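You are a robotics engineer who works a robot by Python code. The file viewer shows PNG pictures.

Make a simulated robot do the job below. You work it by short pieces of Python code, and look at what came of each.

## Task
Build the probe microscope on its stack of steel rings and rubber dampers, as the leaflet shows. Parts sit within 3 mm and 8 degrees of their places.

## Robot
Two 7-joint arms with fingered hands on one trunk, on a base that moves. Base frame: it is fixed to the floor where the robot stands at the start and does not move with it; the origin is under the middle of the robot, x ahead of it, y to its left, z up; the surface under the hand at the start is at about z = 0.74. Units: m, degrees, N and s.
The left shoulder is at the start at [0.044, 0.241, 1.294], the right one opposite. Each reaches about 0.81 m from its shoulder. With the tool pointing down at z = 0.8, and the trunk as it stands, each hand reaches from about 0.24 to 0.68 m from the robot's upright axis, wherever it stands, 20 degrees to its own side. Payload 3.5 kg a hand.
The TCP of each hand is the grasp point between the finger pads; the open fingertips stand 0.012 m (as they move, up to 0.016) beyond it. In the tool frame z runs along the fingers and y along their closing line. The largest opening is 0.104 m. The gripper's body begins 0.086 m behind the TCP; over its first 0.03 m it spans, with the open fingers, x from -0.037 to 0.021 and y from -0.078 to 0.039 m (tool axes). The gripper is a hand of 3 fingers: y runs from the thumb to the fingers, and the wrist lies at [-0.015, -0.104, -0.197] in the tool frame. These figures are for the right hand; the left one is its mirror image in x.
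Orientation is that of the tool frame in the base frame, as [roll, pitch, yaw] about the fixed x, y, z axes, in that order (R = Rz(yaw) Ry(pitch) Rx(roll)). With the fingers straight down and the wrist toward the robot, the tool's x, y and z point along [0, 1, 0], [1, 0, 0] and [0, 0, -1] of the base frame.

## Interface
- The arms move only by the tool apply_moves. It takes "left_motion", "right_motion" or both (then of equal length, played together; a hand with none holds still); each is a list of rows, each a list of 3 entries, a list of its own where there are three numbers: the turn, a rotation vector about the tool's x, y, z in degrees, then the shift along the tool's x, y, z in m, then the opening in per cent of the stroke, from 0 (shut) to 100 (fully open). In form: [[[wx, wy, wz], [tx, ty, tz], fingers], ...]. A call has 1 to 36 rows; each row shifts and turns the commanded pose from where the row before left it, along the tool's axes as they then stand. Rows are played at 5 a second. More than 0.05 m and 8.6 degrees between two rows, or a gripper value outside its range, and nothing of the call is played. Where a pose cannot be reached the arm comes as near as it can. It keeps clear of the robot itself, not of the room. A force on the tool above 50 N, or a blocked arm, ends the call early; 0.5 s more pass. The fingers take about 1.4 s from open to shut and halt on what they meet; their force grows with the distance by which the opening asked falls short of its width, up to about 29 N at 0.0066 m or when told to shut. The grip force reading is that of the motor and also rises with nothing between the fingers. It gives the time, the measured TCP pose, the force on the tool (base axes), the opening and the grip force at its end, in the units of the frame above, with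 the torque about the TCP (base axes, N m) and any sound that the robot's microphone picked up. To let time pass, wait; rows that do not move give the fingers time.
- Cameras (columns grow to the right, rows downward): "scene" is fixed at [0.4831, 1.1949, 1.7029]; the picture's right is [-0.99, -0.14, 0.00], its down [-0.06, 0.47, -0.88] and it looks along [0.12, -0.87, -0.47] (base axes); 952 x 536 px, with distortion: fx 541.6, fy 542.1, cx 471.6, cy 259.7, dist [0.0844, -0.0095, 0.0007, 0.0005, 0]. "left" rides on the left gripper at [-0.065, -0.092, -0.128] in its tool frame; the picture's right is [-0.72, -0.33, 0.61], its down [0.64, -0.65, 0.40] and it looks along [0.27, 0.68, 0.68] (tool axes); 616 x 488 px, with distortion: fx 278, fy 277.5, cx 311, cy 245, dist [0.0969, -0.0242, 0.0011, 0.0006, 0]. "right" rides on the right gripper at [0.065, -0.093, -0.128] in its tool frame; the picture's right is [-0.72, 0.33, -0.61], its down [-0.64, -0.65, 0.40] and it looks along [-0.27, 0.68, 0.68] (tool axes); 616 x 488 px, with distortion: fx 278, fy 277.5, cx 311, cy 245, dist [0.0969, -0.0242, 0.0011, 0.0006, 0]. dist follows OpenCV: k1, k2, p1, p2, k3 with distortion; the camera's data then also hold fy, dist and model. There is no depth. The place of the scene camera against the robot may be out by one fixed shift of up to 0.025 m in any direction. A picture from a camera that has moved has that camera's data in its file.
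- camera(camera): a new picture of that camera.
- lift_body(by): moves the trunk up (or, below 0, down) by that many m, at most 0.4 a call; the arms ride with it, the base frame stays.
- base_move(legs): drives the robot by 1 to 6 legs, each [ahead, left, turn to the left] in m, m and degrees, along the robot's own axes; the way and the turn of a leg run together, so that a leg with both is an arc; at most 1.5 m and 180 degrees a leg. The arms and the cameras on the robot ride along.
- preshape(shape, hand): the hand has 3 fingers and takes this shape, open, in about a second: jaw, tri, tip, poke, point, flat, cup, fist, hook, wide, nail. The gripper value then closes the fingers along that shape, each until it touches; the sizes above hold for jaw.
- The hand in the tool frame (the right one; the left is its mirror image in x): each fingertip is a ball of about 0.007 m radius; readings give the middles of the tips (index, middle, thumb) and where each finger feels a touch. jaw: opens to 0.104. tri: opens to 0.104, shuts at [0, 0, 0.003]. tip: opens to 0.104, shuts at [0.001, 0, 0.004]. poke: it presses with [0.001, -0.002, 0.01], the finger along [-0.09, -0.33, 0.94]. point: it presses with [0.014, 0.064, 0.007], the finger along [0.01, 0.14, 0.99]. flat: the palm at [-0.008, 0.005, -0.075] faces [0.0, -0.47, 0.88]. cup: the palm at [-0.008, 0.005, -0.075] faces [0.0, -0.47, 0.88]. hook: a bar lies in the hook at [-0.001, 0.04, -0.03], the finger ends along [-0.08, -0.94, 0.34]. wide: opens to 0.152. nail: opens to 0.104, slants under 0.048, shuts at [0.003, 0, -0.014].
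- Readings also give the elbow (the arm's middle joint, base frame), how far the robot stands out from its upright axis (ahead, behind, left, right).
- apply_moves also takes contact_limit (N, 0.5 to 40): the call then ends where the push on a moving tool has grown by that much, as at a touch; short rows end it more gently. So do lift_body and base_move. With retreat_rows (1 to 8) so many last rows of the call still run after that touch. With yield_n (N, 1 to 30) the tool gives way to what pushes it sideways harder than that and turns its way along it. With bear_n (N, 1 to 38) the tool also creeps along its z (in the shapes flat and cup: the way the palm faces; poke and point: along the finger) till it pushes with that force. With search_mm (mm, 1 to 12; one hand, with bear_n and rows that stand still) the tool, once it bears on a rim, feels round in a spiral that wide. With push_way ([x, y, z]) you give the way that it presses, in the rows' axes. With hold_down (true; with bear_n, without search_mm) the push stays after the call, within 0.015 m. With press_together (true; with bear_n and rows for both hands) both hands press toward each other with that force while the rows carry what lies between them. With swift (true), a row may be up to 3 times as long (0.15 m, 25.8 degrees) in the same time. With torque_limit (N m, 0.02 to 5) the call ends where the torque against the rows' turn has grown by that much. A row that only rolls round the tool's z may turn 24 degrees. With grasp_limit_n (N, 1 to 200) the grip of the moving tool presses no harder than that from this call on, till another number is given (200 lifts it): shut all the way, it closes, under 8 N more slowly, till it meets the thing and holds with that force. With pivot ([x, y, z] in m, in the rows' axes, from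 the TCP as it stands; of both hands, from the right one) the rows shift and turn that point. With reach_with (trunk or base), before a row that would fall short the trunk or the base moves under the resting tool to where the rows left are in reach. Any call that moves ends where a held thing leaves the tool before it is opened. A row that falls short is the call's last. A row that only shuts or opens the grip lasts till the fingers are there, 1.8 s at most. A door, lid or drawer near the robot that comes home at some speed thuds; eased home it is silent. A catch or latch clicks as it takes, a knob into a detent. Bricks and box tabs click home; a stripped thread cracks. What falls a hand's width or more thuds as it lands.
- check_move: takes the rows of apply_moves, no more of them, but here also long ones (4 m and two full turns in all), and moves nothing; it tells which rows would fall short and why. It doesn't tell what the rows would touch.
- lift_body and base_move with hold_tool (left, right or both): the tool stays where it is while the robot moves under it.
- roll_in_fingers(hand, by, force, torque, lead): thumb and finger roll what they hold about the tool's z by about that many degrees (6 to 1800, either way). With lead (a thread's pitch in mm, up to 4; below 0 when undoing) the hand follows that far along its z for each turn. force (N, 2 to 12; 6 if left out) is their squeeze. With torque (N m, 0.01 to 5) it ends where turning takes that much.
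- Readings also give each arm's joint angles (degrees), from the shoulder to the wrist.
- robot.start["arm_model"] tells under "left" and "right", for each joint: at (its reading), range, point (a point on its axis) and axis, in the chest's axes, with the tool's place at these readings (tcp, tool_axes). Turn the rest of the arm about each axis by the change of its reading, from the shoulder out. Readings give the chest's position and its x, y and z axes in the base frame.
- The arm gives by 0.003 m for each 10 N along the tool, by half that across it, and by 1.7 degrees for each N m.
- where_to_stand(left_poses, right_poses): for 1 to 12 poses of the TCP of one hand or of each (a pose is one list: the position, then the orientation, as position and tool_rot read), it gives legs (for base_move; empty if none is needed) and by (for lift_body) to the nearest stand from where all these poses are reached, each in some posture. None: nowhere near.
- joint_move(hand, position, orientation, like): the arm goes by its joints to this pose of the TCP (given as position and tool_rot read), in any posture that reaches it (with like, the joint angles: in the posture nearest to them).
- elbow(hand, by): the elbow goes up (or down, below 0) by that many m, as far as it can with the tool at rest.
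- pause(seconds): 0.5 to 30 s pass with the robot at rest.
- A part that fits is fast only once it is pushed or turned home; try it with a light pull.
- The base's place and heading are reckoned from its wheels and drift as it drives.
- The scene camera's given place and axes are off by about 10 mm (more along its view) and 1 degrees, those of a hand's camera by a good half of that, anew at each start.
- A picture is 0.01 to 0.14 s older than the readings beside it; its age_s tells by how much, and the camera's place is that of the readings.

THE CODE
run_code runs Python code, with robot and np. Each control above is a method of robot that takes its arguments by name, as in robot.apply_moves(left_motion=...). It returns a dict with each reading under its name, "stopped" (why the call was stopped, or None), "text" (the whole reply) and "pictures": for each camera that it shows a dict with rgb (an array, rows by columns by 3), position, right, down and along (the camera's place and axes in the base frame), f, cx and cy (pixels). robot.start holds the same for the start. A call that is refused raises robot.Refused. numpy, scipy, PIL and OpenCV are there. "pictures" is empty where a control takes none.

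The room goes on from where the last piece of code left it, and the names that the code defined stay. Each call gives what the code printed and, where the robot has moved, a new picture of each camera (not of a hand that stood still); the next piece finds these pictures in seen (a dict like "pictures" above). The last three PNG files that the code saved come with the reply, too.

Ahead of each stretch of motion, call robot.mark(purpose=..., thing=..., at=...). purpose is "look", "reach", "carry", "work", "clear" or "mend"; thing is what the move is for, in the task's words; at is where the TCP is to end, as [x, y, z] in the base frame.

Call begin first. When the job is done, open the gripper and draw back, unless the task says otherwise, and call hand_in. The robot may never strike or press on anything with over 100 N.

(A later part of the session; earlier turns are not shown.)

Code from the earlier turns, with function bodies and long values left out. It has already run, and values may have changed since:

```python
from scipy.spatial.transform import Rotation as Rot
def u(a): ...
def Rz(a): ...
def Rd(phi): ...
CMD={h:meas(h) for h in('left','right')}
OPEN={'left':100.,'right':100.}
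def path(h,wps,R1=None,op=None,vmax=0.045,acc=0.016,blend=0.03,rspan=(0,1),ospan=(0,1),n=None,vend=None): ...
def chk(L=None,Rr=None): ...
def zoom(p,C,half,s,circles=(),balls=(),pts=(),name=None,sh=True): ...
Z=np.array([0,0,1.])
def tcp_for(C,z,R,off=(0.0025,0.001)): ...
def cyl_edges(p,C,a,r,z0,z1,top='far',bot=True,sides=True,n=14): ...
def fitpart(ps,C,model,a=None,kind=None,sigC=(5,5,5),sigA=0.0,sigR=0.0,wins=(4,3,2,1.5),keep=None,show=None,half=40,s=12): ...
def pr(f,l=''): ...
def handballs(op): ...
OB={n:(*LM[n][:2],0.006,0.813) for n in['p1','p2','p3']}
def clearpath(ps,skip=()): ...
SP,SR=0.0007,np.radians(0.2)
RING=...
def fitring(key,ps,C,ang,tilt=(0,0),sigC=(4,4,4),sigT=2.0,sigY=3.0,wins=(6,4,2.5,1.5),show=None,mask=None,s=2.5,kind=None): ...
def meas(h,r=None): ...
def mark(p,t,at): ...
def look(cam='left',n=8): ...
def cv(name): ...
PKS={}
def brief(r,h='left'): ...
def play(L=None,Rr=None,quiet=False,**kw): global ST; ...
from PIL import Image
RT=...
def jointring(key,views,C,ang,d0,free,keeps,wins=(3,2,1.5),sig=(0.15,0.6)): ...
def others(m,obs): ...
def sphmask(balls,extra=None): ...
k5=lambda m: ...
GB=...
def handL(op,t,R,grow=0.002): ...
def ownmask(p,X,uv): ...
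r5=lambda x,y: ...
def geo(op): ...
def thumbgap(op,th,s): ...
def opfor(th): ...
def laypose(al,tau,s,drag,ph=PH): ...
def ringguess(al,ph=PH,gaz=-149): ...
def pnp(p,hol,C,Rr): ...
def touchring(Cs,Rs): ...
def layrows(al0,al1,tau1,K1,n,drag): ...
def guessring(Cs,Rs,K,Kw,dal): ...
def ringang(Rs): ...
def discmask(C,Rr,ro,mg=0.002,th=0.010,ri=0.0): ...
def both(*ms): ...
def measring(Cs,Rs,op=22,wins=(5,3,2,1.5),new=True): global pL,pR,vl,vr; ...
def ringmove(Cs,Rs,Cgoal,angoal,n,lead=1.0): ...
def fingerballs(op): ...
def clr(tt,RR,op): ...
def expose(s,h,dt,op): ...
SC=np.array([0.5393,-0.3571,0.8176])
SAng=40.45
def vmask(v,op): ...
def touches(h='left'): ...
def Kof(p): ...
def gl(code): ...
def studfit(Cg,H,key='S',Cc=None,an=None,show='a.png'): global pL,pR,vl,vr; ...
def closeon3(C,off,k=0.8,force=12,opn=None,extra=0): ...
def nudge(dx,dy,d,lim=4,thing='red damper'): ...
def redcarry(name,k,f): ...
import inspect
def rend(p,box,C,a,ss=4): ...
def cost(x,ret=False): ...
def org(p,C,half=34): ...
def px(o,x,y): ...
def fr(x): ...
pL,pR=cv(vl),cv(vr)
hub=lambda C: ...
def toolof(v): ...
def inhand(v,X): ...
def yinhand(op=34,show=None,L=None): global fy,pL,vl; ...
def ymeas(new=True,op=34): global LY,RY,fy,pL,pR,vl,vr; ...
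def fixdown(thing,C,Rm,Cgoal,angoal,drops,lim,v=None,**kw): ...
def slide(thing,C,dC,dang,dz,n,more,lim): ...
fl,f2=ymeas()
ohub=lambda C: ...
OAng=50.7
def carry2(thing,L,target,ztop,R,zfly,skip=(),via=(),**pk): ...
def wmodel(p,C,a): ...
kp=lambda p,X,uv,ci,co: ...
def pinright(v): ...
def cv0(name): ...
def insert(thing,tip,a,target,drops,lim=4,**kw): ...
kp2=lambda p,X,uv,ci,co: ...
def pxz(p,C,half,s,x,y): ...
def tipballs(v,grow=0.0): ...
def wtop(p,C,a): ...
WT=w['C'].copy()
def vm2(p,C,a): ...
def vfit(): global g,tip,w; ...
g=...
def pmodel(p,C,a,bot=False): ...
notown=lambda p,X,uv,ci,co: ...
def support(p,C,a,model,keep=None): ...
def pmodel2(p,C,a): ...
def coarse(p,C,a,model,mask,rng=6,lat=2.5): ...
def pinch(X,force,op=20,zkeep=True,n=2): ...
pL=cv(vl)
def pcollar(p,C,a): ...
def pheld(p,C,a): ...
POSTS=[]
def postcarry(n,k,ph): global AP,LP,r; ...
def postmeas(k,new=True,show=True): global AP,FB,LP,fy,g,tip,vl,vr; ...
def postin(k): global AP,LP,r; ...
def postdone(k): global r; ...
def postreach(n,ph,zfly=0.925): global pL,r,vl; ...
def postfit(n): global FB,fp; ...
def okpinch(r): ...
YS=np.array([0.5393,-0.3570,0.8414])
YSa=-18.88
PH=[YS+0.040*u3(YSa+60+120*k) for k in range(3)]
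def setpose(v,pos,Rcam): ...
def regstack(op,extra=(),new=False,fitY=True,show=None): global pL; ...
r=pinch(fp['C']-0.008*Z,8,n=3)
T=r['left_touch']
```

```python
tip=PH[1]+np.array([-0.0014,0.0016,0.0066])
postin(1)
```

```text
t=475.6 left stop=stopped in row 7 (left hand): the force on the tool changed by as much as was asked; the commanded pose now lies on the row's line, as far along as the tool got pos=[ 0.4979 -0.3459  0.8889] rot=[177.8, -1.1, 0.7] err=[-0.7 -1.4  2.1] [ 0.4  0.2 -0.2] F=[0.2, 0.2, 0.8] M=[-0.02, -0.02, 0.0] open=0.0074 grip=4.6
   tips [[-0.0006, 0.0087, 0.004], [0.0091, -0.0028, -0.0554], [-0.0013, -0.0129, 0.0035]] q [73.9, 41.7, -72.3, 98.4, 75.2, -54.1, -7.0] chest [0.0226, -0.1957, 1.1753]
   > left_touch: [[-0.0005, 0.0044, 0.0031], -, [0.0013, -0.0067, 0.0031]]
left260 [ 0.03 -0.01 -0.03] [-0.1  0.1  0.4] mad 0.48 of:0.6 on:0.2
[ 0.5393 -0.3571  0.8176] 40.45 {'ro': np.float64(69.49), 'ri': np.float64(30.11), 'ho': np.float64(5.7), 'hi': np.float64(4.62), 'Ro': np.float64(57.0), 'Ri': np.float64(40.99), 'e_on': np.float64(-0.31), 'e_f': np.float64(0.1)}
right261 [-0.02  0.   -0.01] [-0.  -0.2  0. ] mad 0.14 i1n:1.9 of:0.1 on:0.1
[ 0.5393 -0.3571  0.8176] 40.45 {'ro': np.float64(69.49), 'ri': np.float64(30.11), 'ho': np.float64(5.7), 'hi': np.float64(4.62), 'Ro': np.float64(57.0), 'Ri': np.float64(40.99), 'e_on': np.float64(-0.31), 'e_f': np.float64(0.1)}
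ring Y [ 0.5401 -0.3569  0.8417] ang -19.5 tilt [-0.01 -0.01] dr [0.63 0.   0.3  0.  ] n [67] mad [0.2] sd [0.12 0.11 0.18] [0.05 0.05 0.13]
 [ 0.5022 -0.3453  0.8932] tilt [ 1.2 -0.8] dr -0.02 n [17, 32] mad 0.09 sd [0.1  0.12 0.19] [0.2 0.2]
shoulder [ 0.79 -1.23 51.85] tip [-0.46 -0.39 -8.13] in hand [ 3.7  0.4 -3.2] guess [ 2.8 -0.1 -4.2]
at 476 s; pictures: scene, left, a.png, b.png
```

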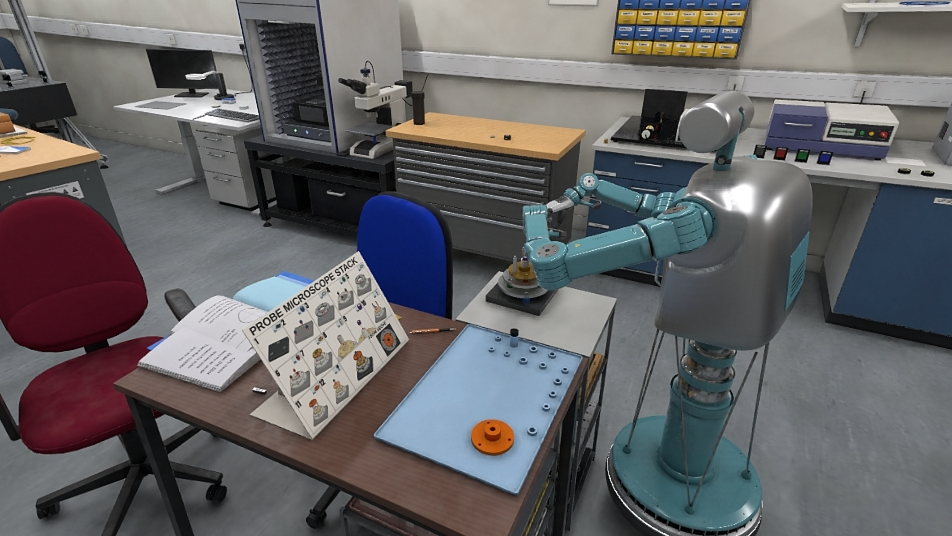

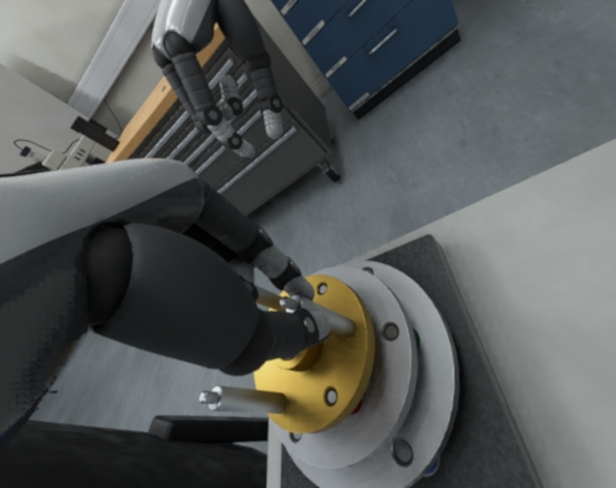

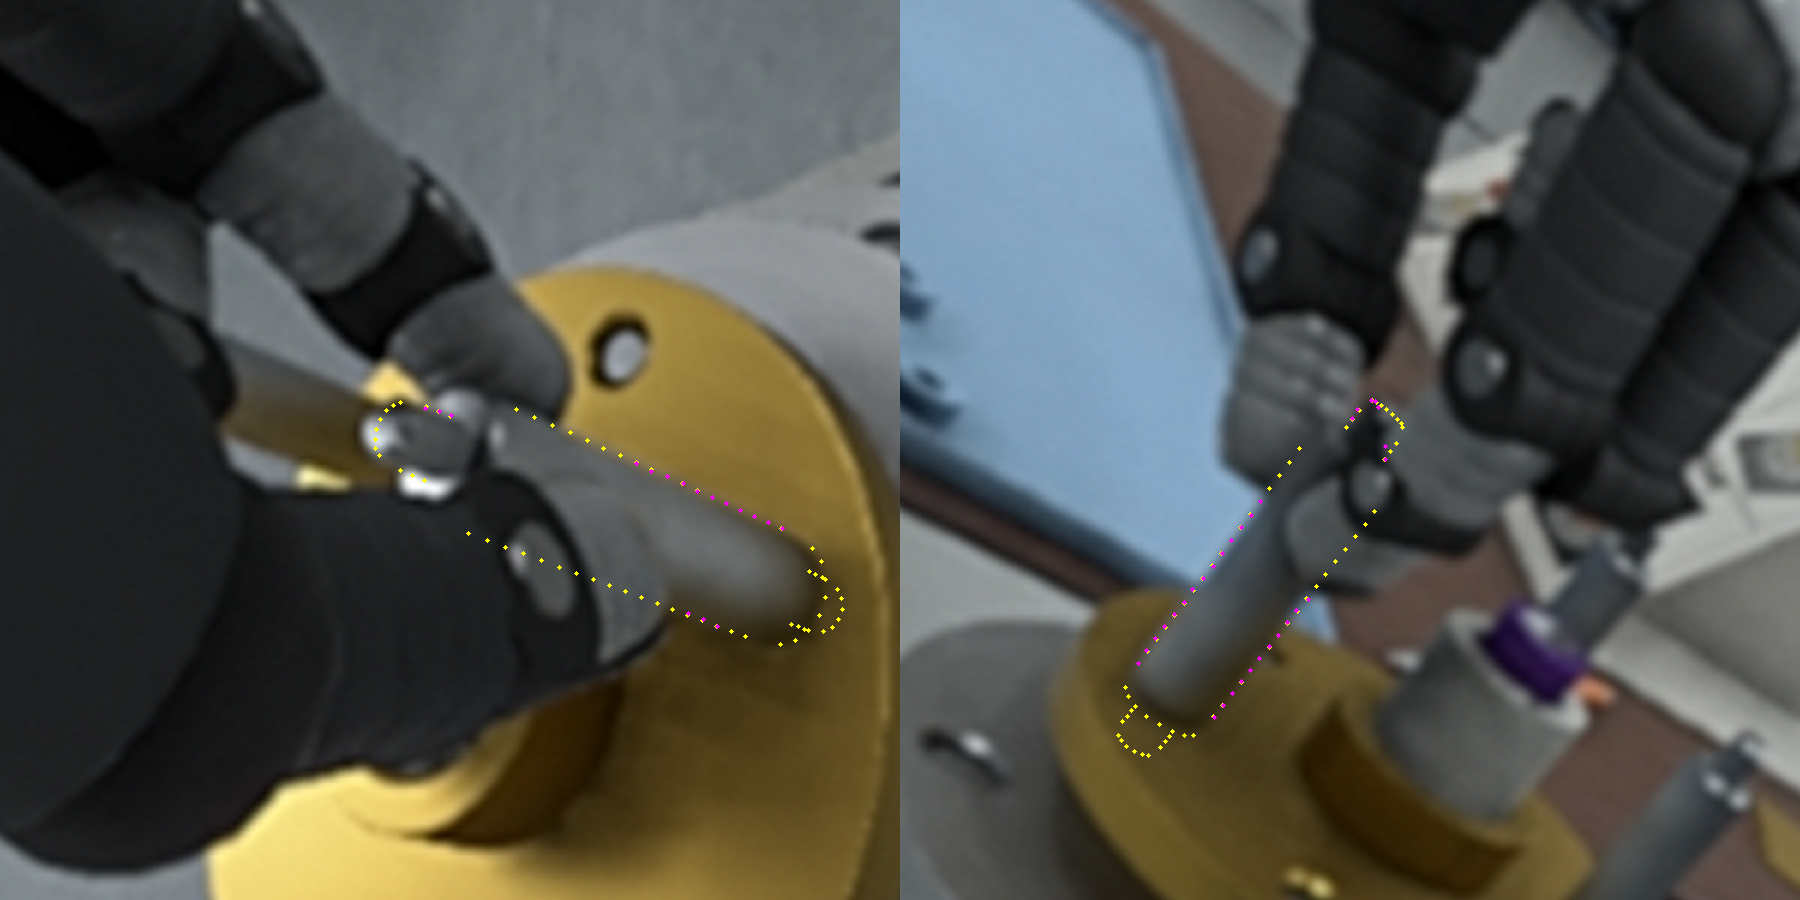

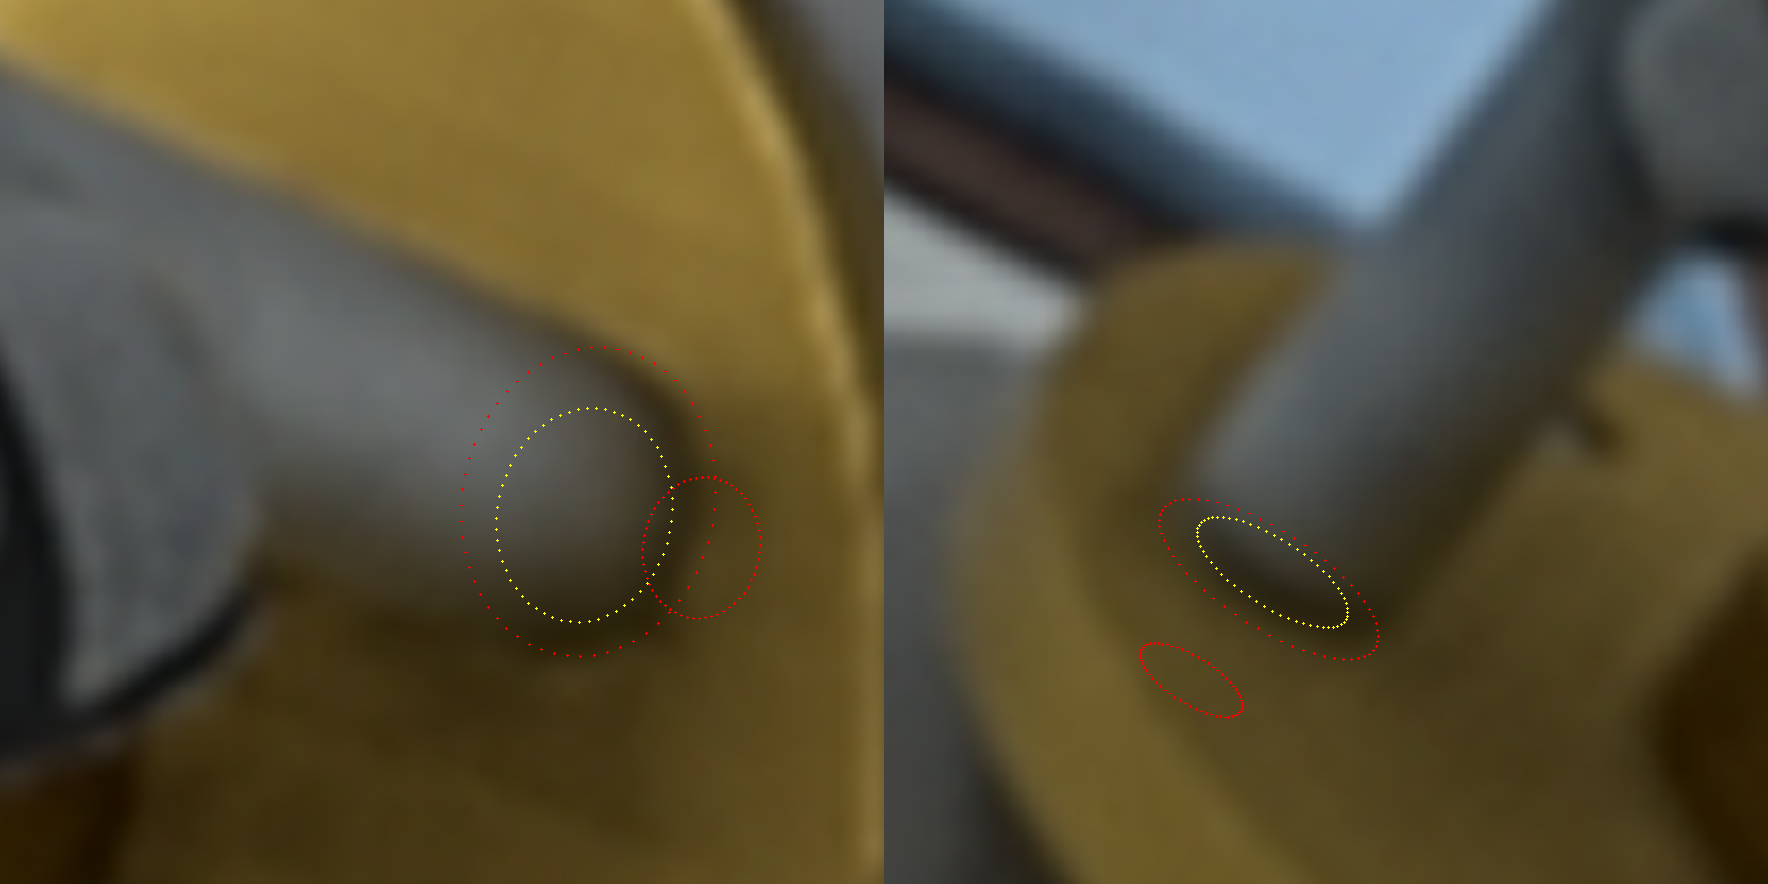

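```python
postdone(1)
vl=look('left',6); vr=look('right',8); pinright(vr)
fy=regstack(28,[(WT-0.036*Z,0.013,0.036),(WT,0.008,0.009)]+[(h+z*Z,0.006,0.03) for h in POSTS for z in(0,0.03)])
t_,R_=toolof(vl); FB=tipballs(vl,0.002)+handL(26,t_,R_,0.002)[40:]+handL(26,t_,R_,0.002)[5:20]+[np.r_[t_+R_@np.array([0.009,y,z]),0.012] for y,z in((-0.003,-0.047),(0.008,-0.035),(0.022,-0.035))]
PTOP=[]; ims=[]
for k in range(3):
    occ=[(YS,0.0185,0.014),(WT-0.022*Z,0.013,0.022),(WT,0.008,0.008)]+[(PH[j]+z*Z,0.006,0.03) for j in range(3) if j!=k for z in(0,0.03)]
    m=lambda p,X,uv:others(sphmask(FB,ownmask) if p is pL else sphmask(FB),occ)(p,X,uv)&(X[:,2]>YS[2]+0.0005)
    g=fitpart([pL,pR],PH[k]+0.0525*Z,pheld,sigC=(0.8,0.8,0.8),sigA=0.5,sigR=0.05,keep=k5(m),wins=(2.5,2,1.5,1.2)); pr(g,str(k)); PTOP.append(g['C']+0.008*g['a']); print('   pin top',((PTOP[-1]-PH[k])*1e3).round(2))
cs=[(PH[k]+z*Z,rr) for k in range(3) for z,rr in((0,0.006),(0.0525,0.006),(0.0605,0.0027))]
Image.fromarray(np.hstack([zoom(pL,YS+0.04*Z,110,4,circles=cs),zoom(pR,YS+0.03*Z,80,5.5,circles=cs)])).save('a.png')
```

```text
left262 [ 0.03 -0.01 -0.03] [-0.1  0.1  0.4] mad 0.36 of:0.5 on:0.1
[ 0.5393 -0.3571  0.8176] 40.45 {'ro': np.float64(69.49), 'ri': np.float64(30.11), 'ho': np.float64(5.7), 'hi': np.float64(4.62), 'Ro': np.float64(57.0), 'Ri': np.float64(40.99), 'e_on': np.float64(-0.31), 'e_f': np.float64(0.1)}
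right263 [-0.02  0.   -0.01] [ 0.  -0.2  0. ] mad 0.12 i1n:2.1 of:0.0 on:0.1
[ 0.5393 -0.3571  0.8176] 40.45 {'ro': np.float64(69.49), 'ri': np.float64(30.11), 'ho': np.float64(5.7), 'hi': np.float64(4.62), 'Ro': np.float64(57.0), 'Ri': np.float64(40.99), 'e_on': np.float64(-0.31), 'e_f': np.float64(0.1)}
ring Y [ 0.5401 -0.3569  0.8418] ang -19.42 tilt [-0.01 -0.01] dr [0.61 0.   0.32 0.  ] n [78] mad [0.19] sd [0.11 0.11 0.17] [0.05 0.05 0.11]
0 [ 0.57   -0.3303  0.8939] tilt [ 0.2 -0.2] dr 0.0 n [28, 14] mad 0.12 sd [0.16 0.09 0.23] [0.4 0.2]
   pin top [ 0.56  0.33 60.53]
1 [ 0.5014 -0.3445  0.8918] tilt [ 0.3 -0.1] dr -0.04 n [31, 40] mad 0.12 sd [0.06 0.07 0.12] [0.1 0.1]
   pin top [-0.06 -0.43 58.4 ]
2 [ 0.5468 -0.3957  0.8934] tilt [ 0.2 -0. ] dr -0.01 n [7, 55] mad 0.08 sd [0.21 0.16 0.14] [0.3 0.3]
   pin top [-0.16  0.51 60.01]
at 477 s; pictures: scene, left, a.png
```

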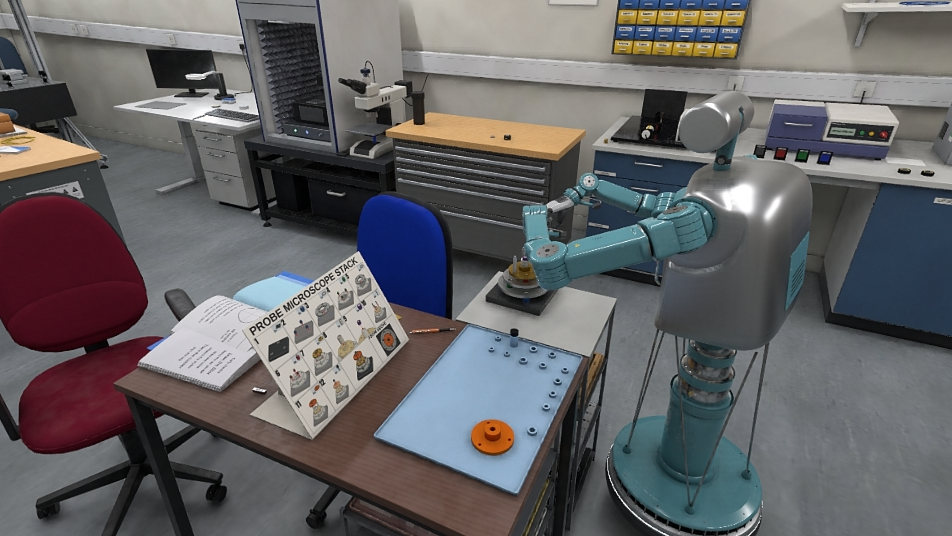

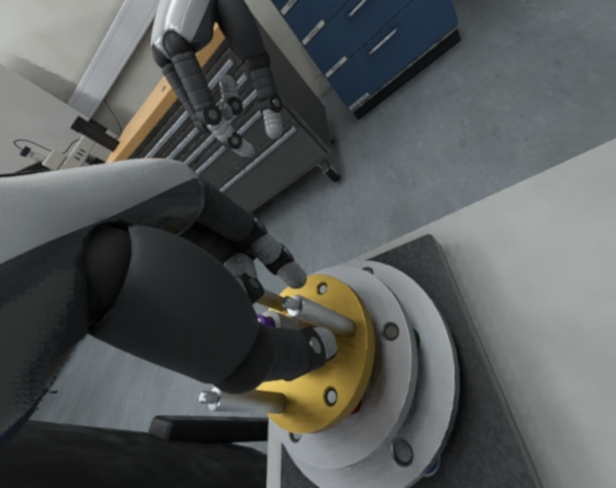

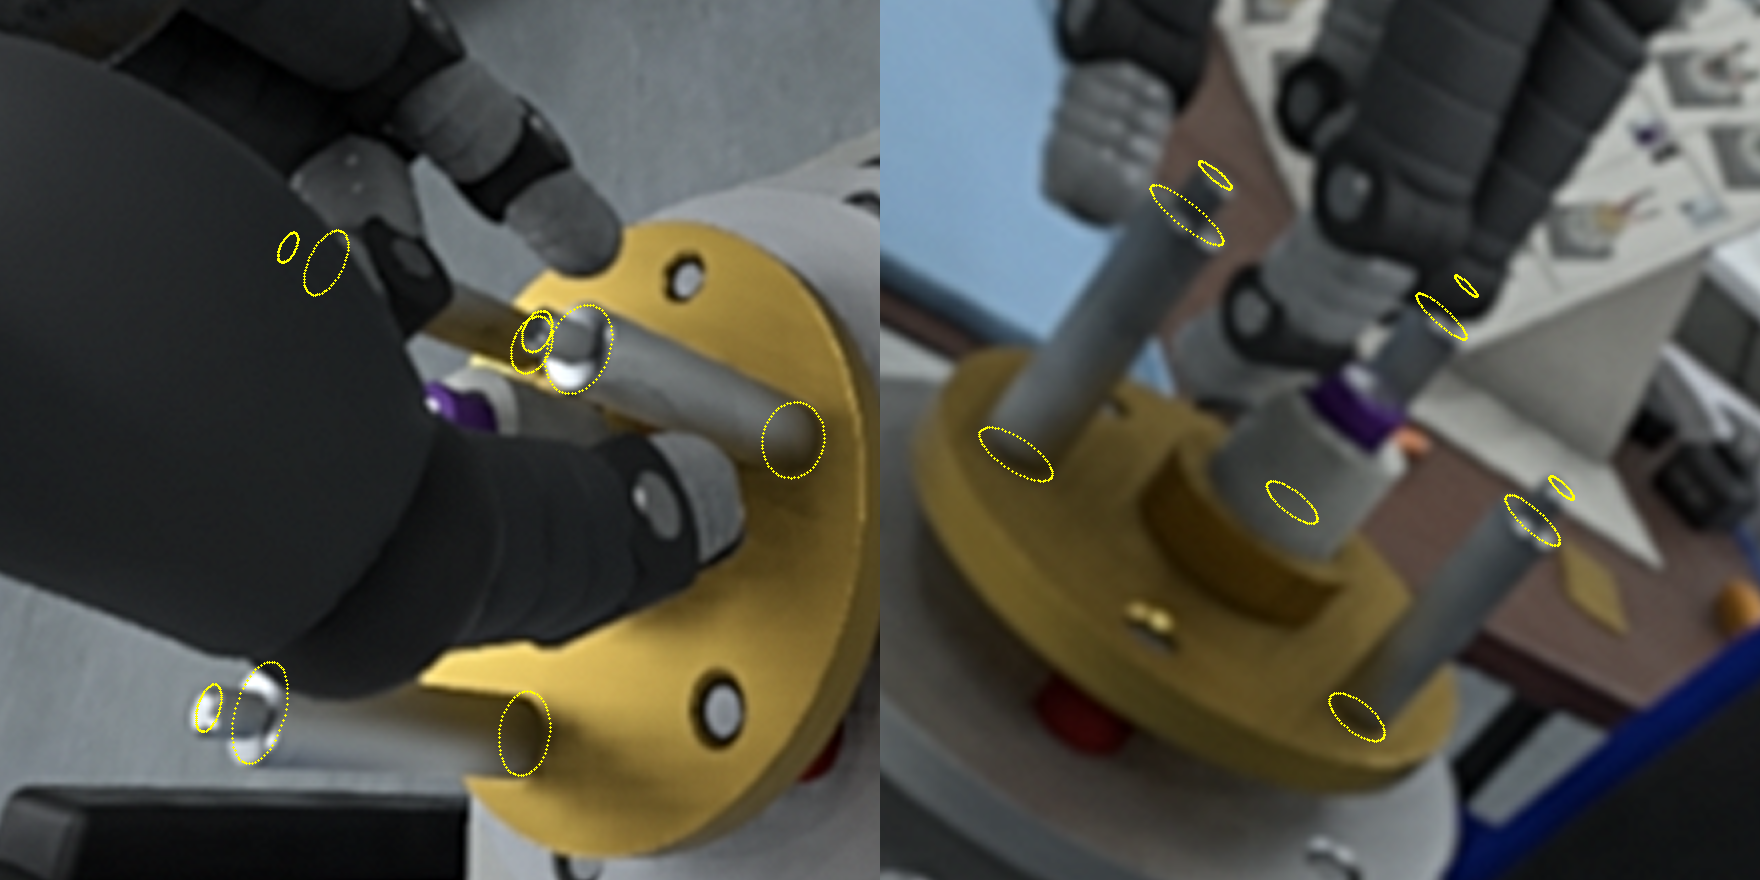

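```python
OC=np.array([0.5678,0.2893,0.7548]); OB['O']=(OC[0],OC[1],0.0505,0.755); OB['Oh']=(OC[0],OC[1],0.0185,0.7755)
R=Rd(-30); t=tcp_for(OC,0.800,R,(0.003,-0.0005)); t0=CMD['left'][0]
ps=path('left',[[t0[0],t0[1],0.932],[0.53,-0.05,0.90],[t[0],t[1]-0.015,0.845],t],R,80,blend=0.04,acc=0.012,vend=0.009,rspan=(0.12,0.85),ospan=(0.3,0.9)); print(len(ps),clearpath(ps,['ST','S2','Y2','Yh2'])); c=chk(ps)
if 'every row' in c['text']:
    mark('reach','orange head',t-0.03*Z); r=play(ps); ST=robot.preshape(shape='jaw',hand='left'); OPEN['left']=100; brief(ST)
    vl=look('left',6); pL=cv(vl); t_,R_=toolof(vl); HB=handL(50,t_,R_,0.0)[:0]+[np.r_[t_+R_@b[:3],b[3]+0.003] for b in handballs(100)[:-3]]
    fo=fitring('O',[pL],OC,OAng,sigC=(4,4,2),sigT=0.1,mask=both(sphmask(HB,ownmask),ohub(OC)),show='a.png'); print(inhand(vl,fo['C'])*1e3)
    hm=lambda p,C,a:cyl_edges(p,C,a,0.018,-0.0195,-0.0003,top='all',sides=4)+[(0.0058,t,0,0) for t in np.linspace(0,2*np.pi,14,endpoint=False)]
    fh=fitpart([pL],fo['C']+0.02*Z,hm,sigC=(0.2,0.2,1),sigR=0.5,keep=k5(sphmask(HB,ownmask)),show='b.png',half=55,s=8); pr(fh); print((fh['C']-fo['C'])*1e3)
```

```text
20 [(6.2, 'P1'), (13.2, 'W2'), (14.2, 'V2'), (27.1, 'P2')]
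every row is in reach
left fingertips at the last pose, as now bent (base frame): [[0.581, 0.28, 0.793], [0.564, 0.3, 0.846], [0.542, 0.302, 0.794]]
t=481.8 left stop=None pos=[0.5742 0.285  0.7975] rot=[179.8, -0.1, 60.2] err=[ 7.4 -1.5 -2.5] [-0.  -0.2 -0.4] F=[-0.3, 0.1, 0.6] M=[-0.01, 0.0, 0.01] open=0.0856 grip=0.2
   tips [[0.0004, 0.0471, 0.0036], [0.009, -0.0039, -0.047], [-0.0005, -0.0493, 0.0029]] q [98.7, 106.3, -128.5, 71.1, 151.0, -32.0, -75.0] chest [0.0221, -0.1953, 1.1727]
t=482.7 left stop=None pos=[0.5745 0.2846 0.7976] rot=[179.8, -0.1, 60.2] err=[ 0.3 -0.4 -0. ] [ 0.  -0.2 -0.3] F=[-0.1, -1.1, -1.3] M=[0.0, -0.03, 0.01] open=0.0951 grip=0.0
   tips [[-0.0066, 0.0574, 0.0034], [0.0109, 0.0523, 0.0052], [0.0012, -0.0593, 0.0015]] q [98.6, 106.3, -128.4, 71.2, 150.9, -31.9, -74.9] chest [0.0221, -0.1953, 1.1727]
ring O [0.5683 0.2883 0.7556] ang 50.79 tilt [-0.04 -0.03] dr [-0.07  0.    0.23  0.  ] n [105] mad [0.08] sd [0.14 0.05 0.22] [0.09 0.08 0.09]
[ 0.8015 -8.2917 41.7047]
 [0.5683 0.2882 0.7756] tilt [ 0. -0.] dr 0.85 n [61] mad 0.24 sd [0.18 0.05 0.26] [0. 0.]
[ 0.0098 -0.0814 20.0038]
at 483 s; pictures: scene, left, a.png, b.png
```

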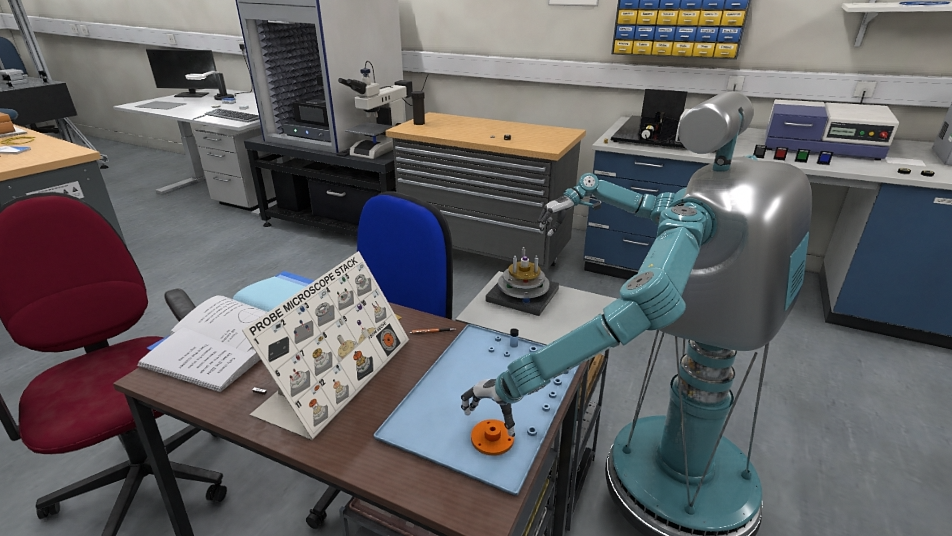

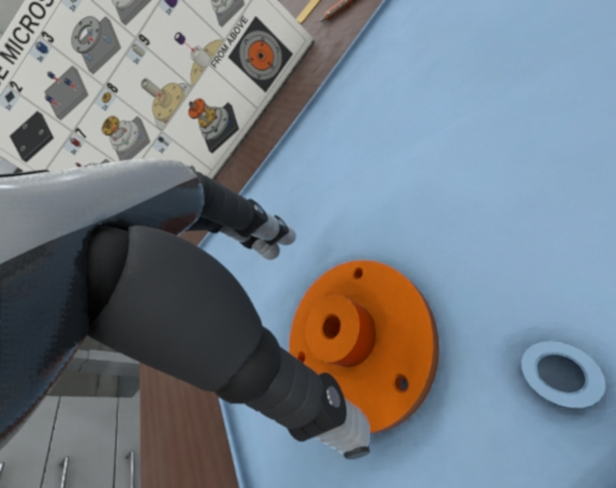

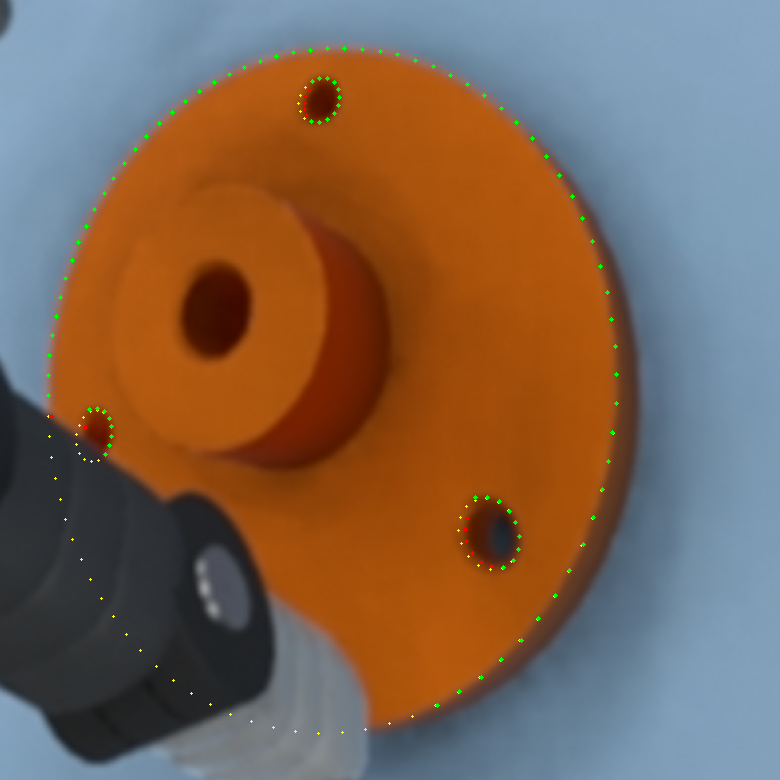

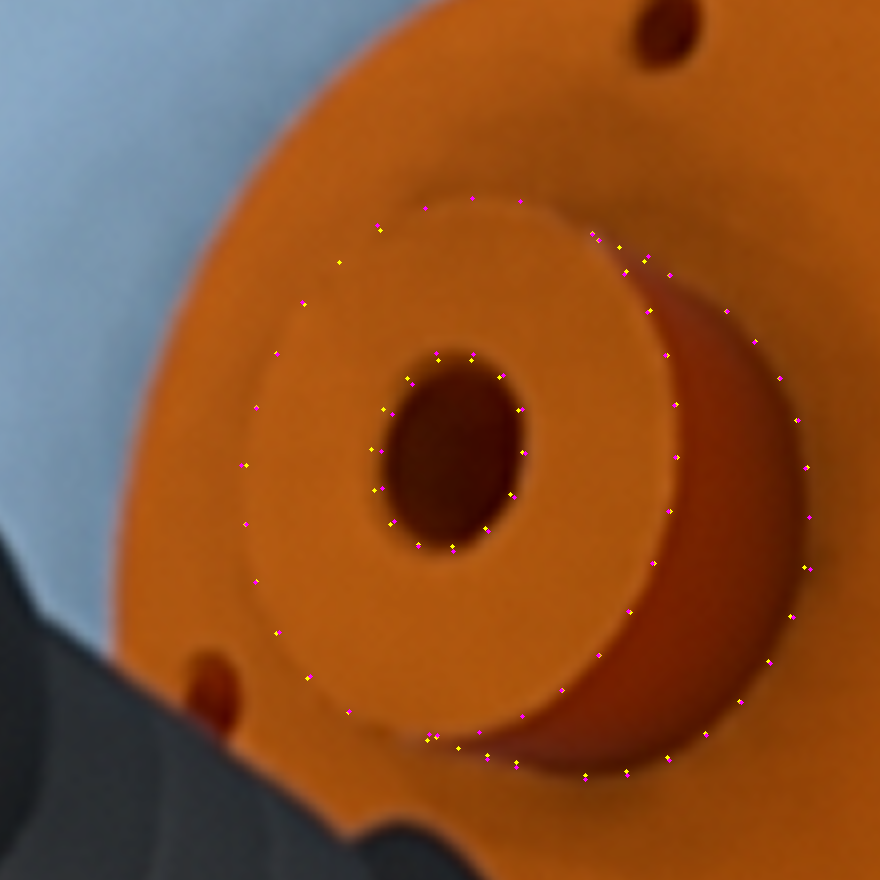

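```python
t_,R_=toolof(vl); Rm_=Rot.from_matrix([R_,meas('left')[1],CMD['left'][1]]).mean().as_matrix(); CMD['left']=(t_,Rm_); PKS['left']=np.diag([0.0006]*3+[SR*0.6]*3)**2
t=fo['C']-Rm_@np.array([0.0033,-0.0005,0.0148])
ps=path('left',[[t[0],t[1],t[2]+0.014],t],Rm_,54,blend=0.008,acc=0.007,vend=0.005,ospan=(0,0.75)); print(len(ps),clearpath(ps))
mark('reach','orange head',t); r=play(ps)
def omeas(op,C,an,tl=(0,0),sigC=(3,3,2),sigT=0.1,show='a.png'):
    global vl,pL,fo
    vl=look('left',5); pL=cv(vl); t_,R_=toolof(vl); HB=handL(op,t_,R_,0.002)
    fo=fitring('O',[pL],C,an,tl,sigC=sigC,sigT=sigT,mask=both(sphmask(HB,ownmask),ohub(C)),show=show); print('in hand',(inhand(vl,fo['C'])*1e3).round(1)); return fo
ohub=lambda C:others(lambda p,X,uv:np.ones(len(X),bool),[(C,0.019,0.020)])
RING['O'].update(ho=0.004); omeas(54,fo['C'],50.7)
```

```text
5 [(4.5, 'O'), (7.4, 'Oh'), (307.3, 'k'), (517.6, 'ST')]
t=484.4 left stop=None pos=[0.5672 0.2867 0.7704] rot=[179.8, -0.1, 60.2] err=[0.1 1.5 0. ] [ 0.  -0.  -0.1] F=[0.0, 0.7, 0.1] M=[0.0, 0.01, 0.01] open=0.0603 grip=2.7
   tips [[-0.0063, 0.0371, 0.0041], [0.011, 0.0369, 0.0037], [0.0, -0.0363, 0.0031]] q [112.8, 107.4, -141.7, 68.5, 149.2, -31.9, -77.0] chest [0.0227, -0.1957, 1.1727]
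ring O [0.5664 0.2881 0.7562] ang 50.73 tilt [ 0.   -0.05] dr [-0.69  0.   -0.47  0.  ] n [86] mad [0.11] sd [0.17 0.04 0.23] [0.08 0.08 0.11]
in hand [ 1.9 -1.9 13. ]
at 484 s; pictures: scene, left, a.png
```

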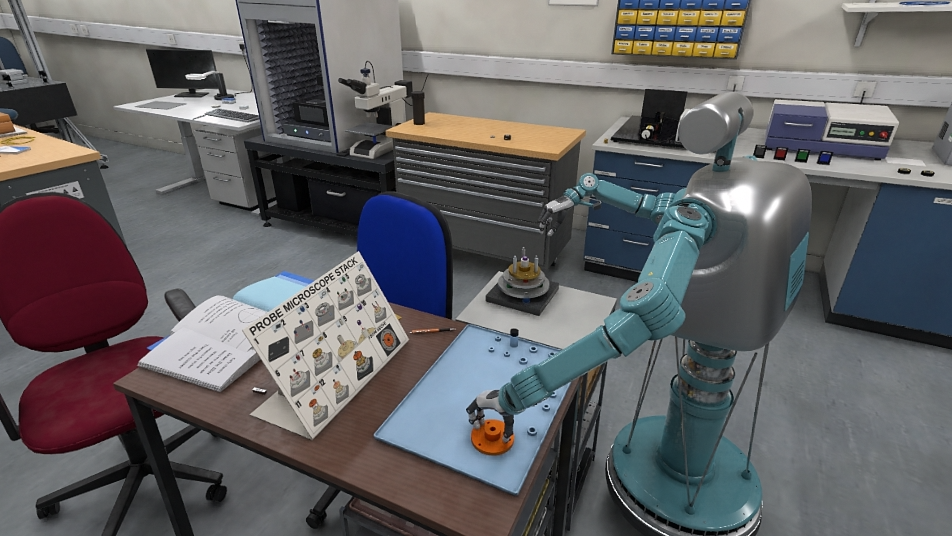

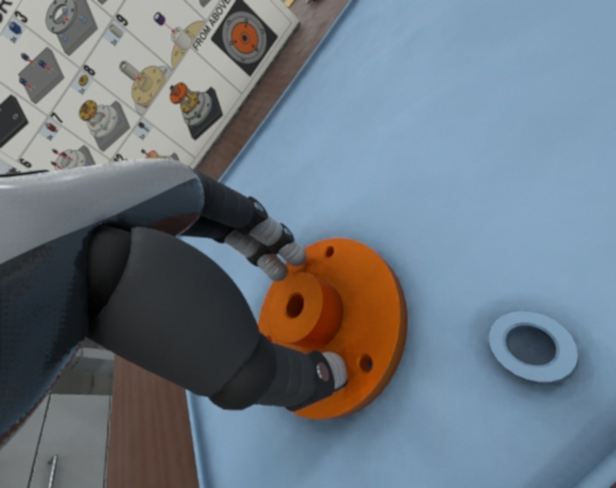

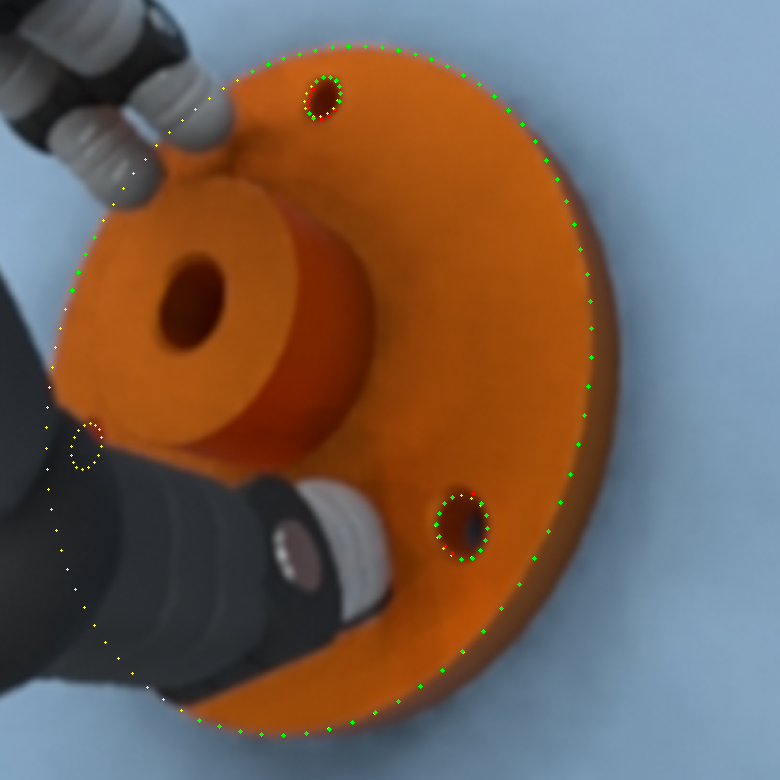

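```python
p,Q=CMD['left']; r=play([(p,Q,0)]*3,grasp_limit_n=24,quiet=True)
mark('carry','orange head',p+0.013*Z); r=play([(p+z*Z,Q,0) for z in(0.002,0.007,0.013,0.013,0.013)])
_src=inspect.getsource(fitring).replace('[0.0003]*4','[SIGDR]*2+[0.0003]*2'); SIGDR=0.00004; exec(_src)
RING['O'].update(ro=0.0498)
omeas(32,fo['C']+0.012*Z,50.7,sigC=(3,3,3),sigT=2)
t_,R_=toolof(vl); LO=inhand(vl,fo['C']); RO=R_.T@fo['R']
```

```text
t=487.4 left stop=None pos=[0.5667 0.2866 0.7825] rot=[179.8, -0.1, 60.2] err=[-0.4  0.8 -0.9] [ 0.  -0.  -0.1] F=[0.6, -0.8, -2.7] M=[0.0, -0.01, -0.01] open=0.028 grip=23.9
   tips [[-0.0058, 0.0216, 0.0041], [0.0121, 0.0204, 0.0042], [0.0001, -0.0241, 0.0026]] q [113.0, 109.2, -138.0, 70.1, 141.9, -33.3, -71.5] chest [0.0216, -0.1949, 1.177]
   > left_mean force: [-0.38, -0.13, -2.56]
   > left_touch: [[-0.0046, 0.0164, 0.0046], [0.0099, 0.0168, 0.0037], [0.0004, -0.0199, 0.0032]]
ring O [0.5678 0.2883 0.7688] ang 51.34 tilt [ 0.56 -0.01] dr [-0.    0.    0.09  0.  ] n [86] mad [0.09] sd [0.1  0.03 0.13] [0.13 0.11 0.1 ]
in hand [ 3.  -0.3 14.2]
at 487 s; pictures: scene, left, a.png
```

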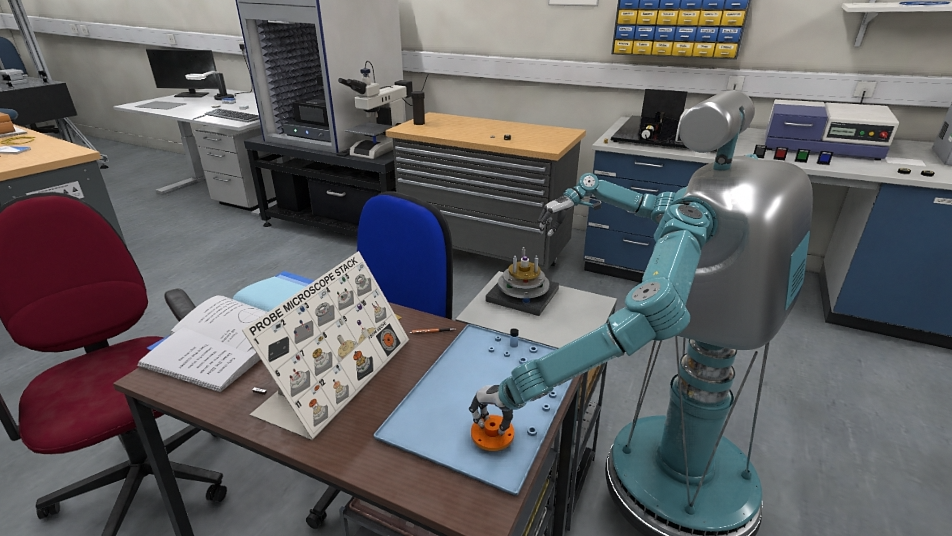

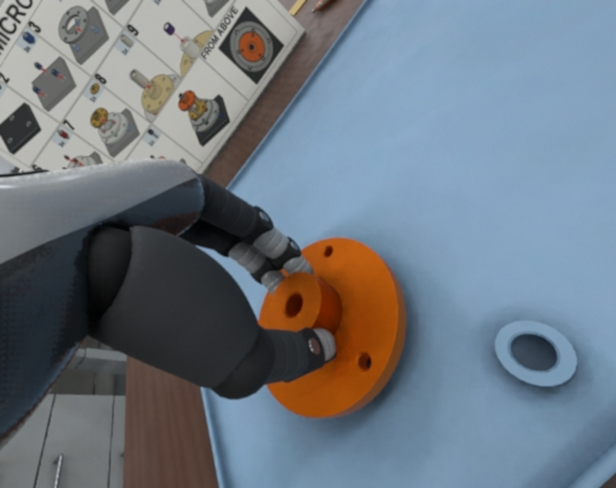

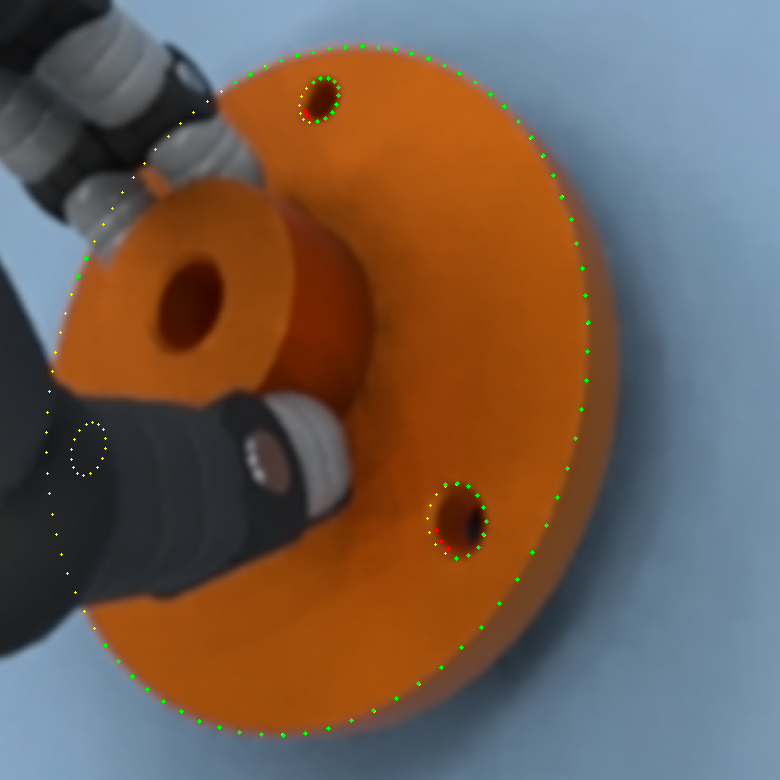

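```python
OB.pop('O'); OB.pop('Oh'); HAng=YSa+60; PC=np.r_[YS[:2],0.9018]
Rg=Rz(HAng)@RO.T; tg=np.r_[YS[:2],0.9185]-Rg@LO; t0=CMD['left'][0]
ps=path('left',[[t0[0],t0[1]-0.01,0.85],[0.555,-0.10,0.93],[tg[0],tg[1]+0.03,0.958],tg],Rg,0,blend=0.05,acc=0.008,vend=0.006,vmax=0.04,rspan=(0.15,0.85))
print(len(ps),[(round(p[1],3),round(p[2]-0.0243,3)) for p,_,_ in ps][-12:]); c=chk(ps)
def headmeas(new=True):
    global vl,vr,pL,pR,fo,f2,LO,RO
    if new: vl=look('left',5); vr=look('right',5); pinright(vr)
    t_,R_=toolof(vl); C=t_+R_@LO; Ro=R_@RO; HB=handL(32,t_,R_,0.003)
    m0=others(both(sphmask(HB+GB),discmask(C,Ro,0.050,0.003)),[(YS,0.0185,0.014),(WT-0.022*Z,0.013,0.03)]+[(h+z*Z,0.006,0.03) for h in POSTS for z in(0,0.03)]); mk=both(m0,discmask(YS,np.eye(3),0.052,0.002))
    jointring('S',[vl],SC,SAng,RT['S'],{},[both(mk,ownmask)]); jointring('S',[vr],SC,SAng,RT['S'],{},[mk],sig=(0.05,0.3)); pL,pR=cv(vl),cv(vr)
    fb=fitring('Y',[pL],YS,YSa,sigC=(1.5,1.5,0.2),sigT=0.05,sigY=0.3,mask=both(m0,ownmask),wins=(3,2,1.5),show='c.png')
    t_,R_=toolof(vl); C=t_+R_@LO; Ro=R_@RO
    fo=fitring('O',[pL],C,ringang(Ro),np.degrees(Ro[:2,2]),sigC=(1.5,1.5,1.5),sigT=1,mask=both(sphmask(HB,ownmask),ohub(C)),wins=(5,3,2,1.5))
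    f2=fitring('O',[pL,pR],fo['C'],fo['ang'],fo['tilt'],sigC=(1.5,1.5,1.5),sigT=1,mask=lambda p,X,uv:(sphmask(HB,ownmask) if p is pL else sphmask(HB))(p,X,uv)&ohub(C)(p,X,uv),wins=(3,2,1.5),show='a.png')
    for f in(fo,f2): print('  centre',((f['C']-PC)*1e3).round(1),'holes',[((f['C']+f['R']@np.r_[0.040*u(120*k),-0.010]-PH[k]-0.0604*Z)*1e3).round(1).tolist() for k in range(3)])
    LO,RO=inhand(vl,fo['C']),R_.T@fo['R']; print('in hand',(LO*1e3).round(1))
    cs=[(PH[k]+z*Z,rr) for k in range(3) for z,rr in((0.0524,0.006),(0.0604,0.0027))]
    Image.fromarray(zoom(pR,PC+0.005*Z,70,8,circles=cs)).save('b.png')
RING['Y']['ro']=0.0522
if 'every row' in c['text']:
    mark('carry','orange head',tg-0.015*Z); r=play(ps)
    if not r['stopped']: headmeas()
```

```text
24 [(np.float64(-0.07), np.float64(0.899)), (np.float64(-0.107), np.float64(0.906)), (np.float64(-0.145), np.float64(0.911)), (np.float64(-0.183), np.float64(0.916)), (np.float64(-0.221), np.float64(0.92)), (np.float64(-0.259), np.float64(0.925)), (np.float64(-0.29), np.float64(0.929)), (np.float64(-0.317), np.float64(0.928)), (np.float64(-0.337), np.float64(0.924)), (np.float64(-0.35), np.float64(0.916)), (np.float64(-0.357), np.float64(0.911)), (np.float64(-0.359), np.float64(0.908))]
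every row is in reach
left fingertips at the last pose, as now bent (base frame): [[0.541, -0.371, 0.93], [0.553, -0.357, 0.931], [0.511, -0.337, 0.931]]
t=492.7 left stop=None pos=[ 0.5351 -0.3583  0.9326] rot=[179.2, -0.4, 49.8] err=[-2.3  1.1 -0.1] [-0.  -0.1 -0.2] F=[-0.7, 0.8, -3.4] M=[-0.03, 0.02, -0.02] open=0.0272 grip=23.9
   tips [[-0.0058, 0.0216, 0.0041], [0.0121, 0.0204, 0.0042], [0.0014, -0.0241, 0.0036]] q [80.6, 34.9, -74.6, 102.9, 44.9, -76.3, 56.7] chest [0.0217, -0.1953, 1.1767]
   > left_touch: [[-0.0047, 0.0164, 0.0039], [0.0098, 0.0171, 0.0036], [0.0009, -0.0191, 0.0025]]
left267 [-0.1   0.04  0.01] [-0.1 -0.3  0.3] mad 0.12 on:0.0
[ 0.5393 -0.3571  0.8176] 40.45 {'ro': np.float64(69.49), 'ri': np.float64(30.11), 'ho': np.float64(5.7), 'hi': np.float64(4.62), 'Ro': np.float64(57.0), 'Ri': np.float64(40.99), 'e_on': np.float64(-0.31), 'e_f': np.float64(0.1)}
right268 [-0.01 -0.   -0.  ] [ 0.  -0.1  0.1] mad 0.15 i1n:2.2 of:0.1 on:0.1
[ 0.5393 -0.3571  0.8176] 40.45 {'ro': np.float64(69.49), 'ri': np.float64(30.11), 'ho': np.float64(5.7), 'hi': np.float64(4.62), 'Ro': np.float64(57.0), 'Ri': np.float64(40.99), 'e_on': np.float64(-0.31), 'e_f': np.float64(0.1)}
ring Y [ 0.5393 -0.357   0.8414] ang -18.73 tilt [-0.    0.01] dr [ 0.01 -0.    0.14  0.  ] n [56] mad [0.09] sd [0.07 0.05 0.18] [0.05 0.05 0.13]
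ring O [ 0.5383 -0.3573  0.9178] ang 39.78 tilt [-0.35  0.03] dr [0.   0.   0.16 0.  ] n [82] mad [0.1] sd [0.11 0.03 0.13] [0.2  0.11 0.1 ]
ring O [ 0.5386 -0.3573  0.9173] ang 39.65 tilt [-0.5  -0.31] dr [0.09 0.   0.24 0.  ] n [83, 51] mad [0.16, 0.23] sd [0.06 0.03 0.09] [0.12 0.1  0.09]
  centre [-1.  -0.3 16. ] holes [[-0.3, -1.0, 6.1], [-0.6, 0.6, 5.7], [-1.9, -0.4, 6.0]]
  centre [-0.7 -0.3 15.5] holes [[0.1, -1.1, 5.9], [-0.3, 0.7, 5.3], [-1.6, -0.5, 5.4]]
in hand [ 3.6 -0.3 14.6]
at 493 s; pictures: scene, left, c.png, a.png, b.png
```

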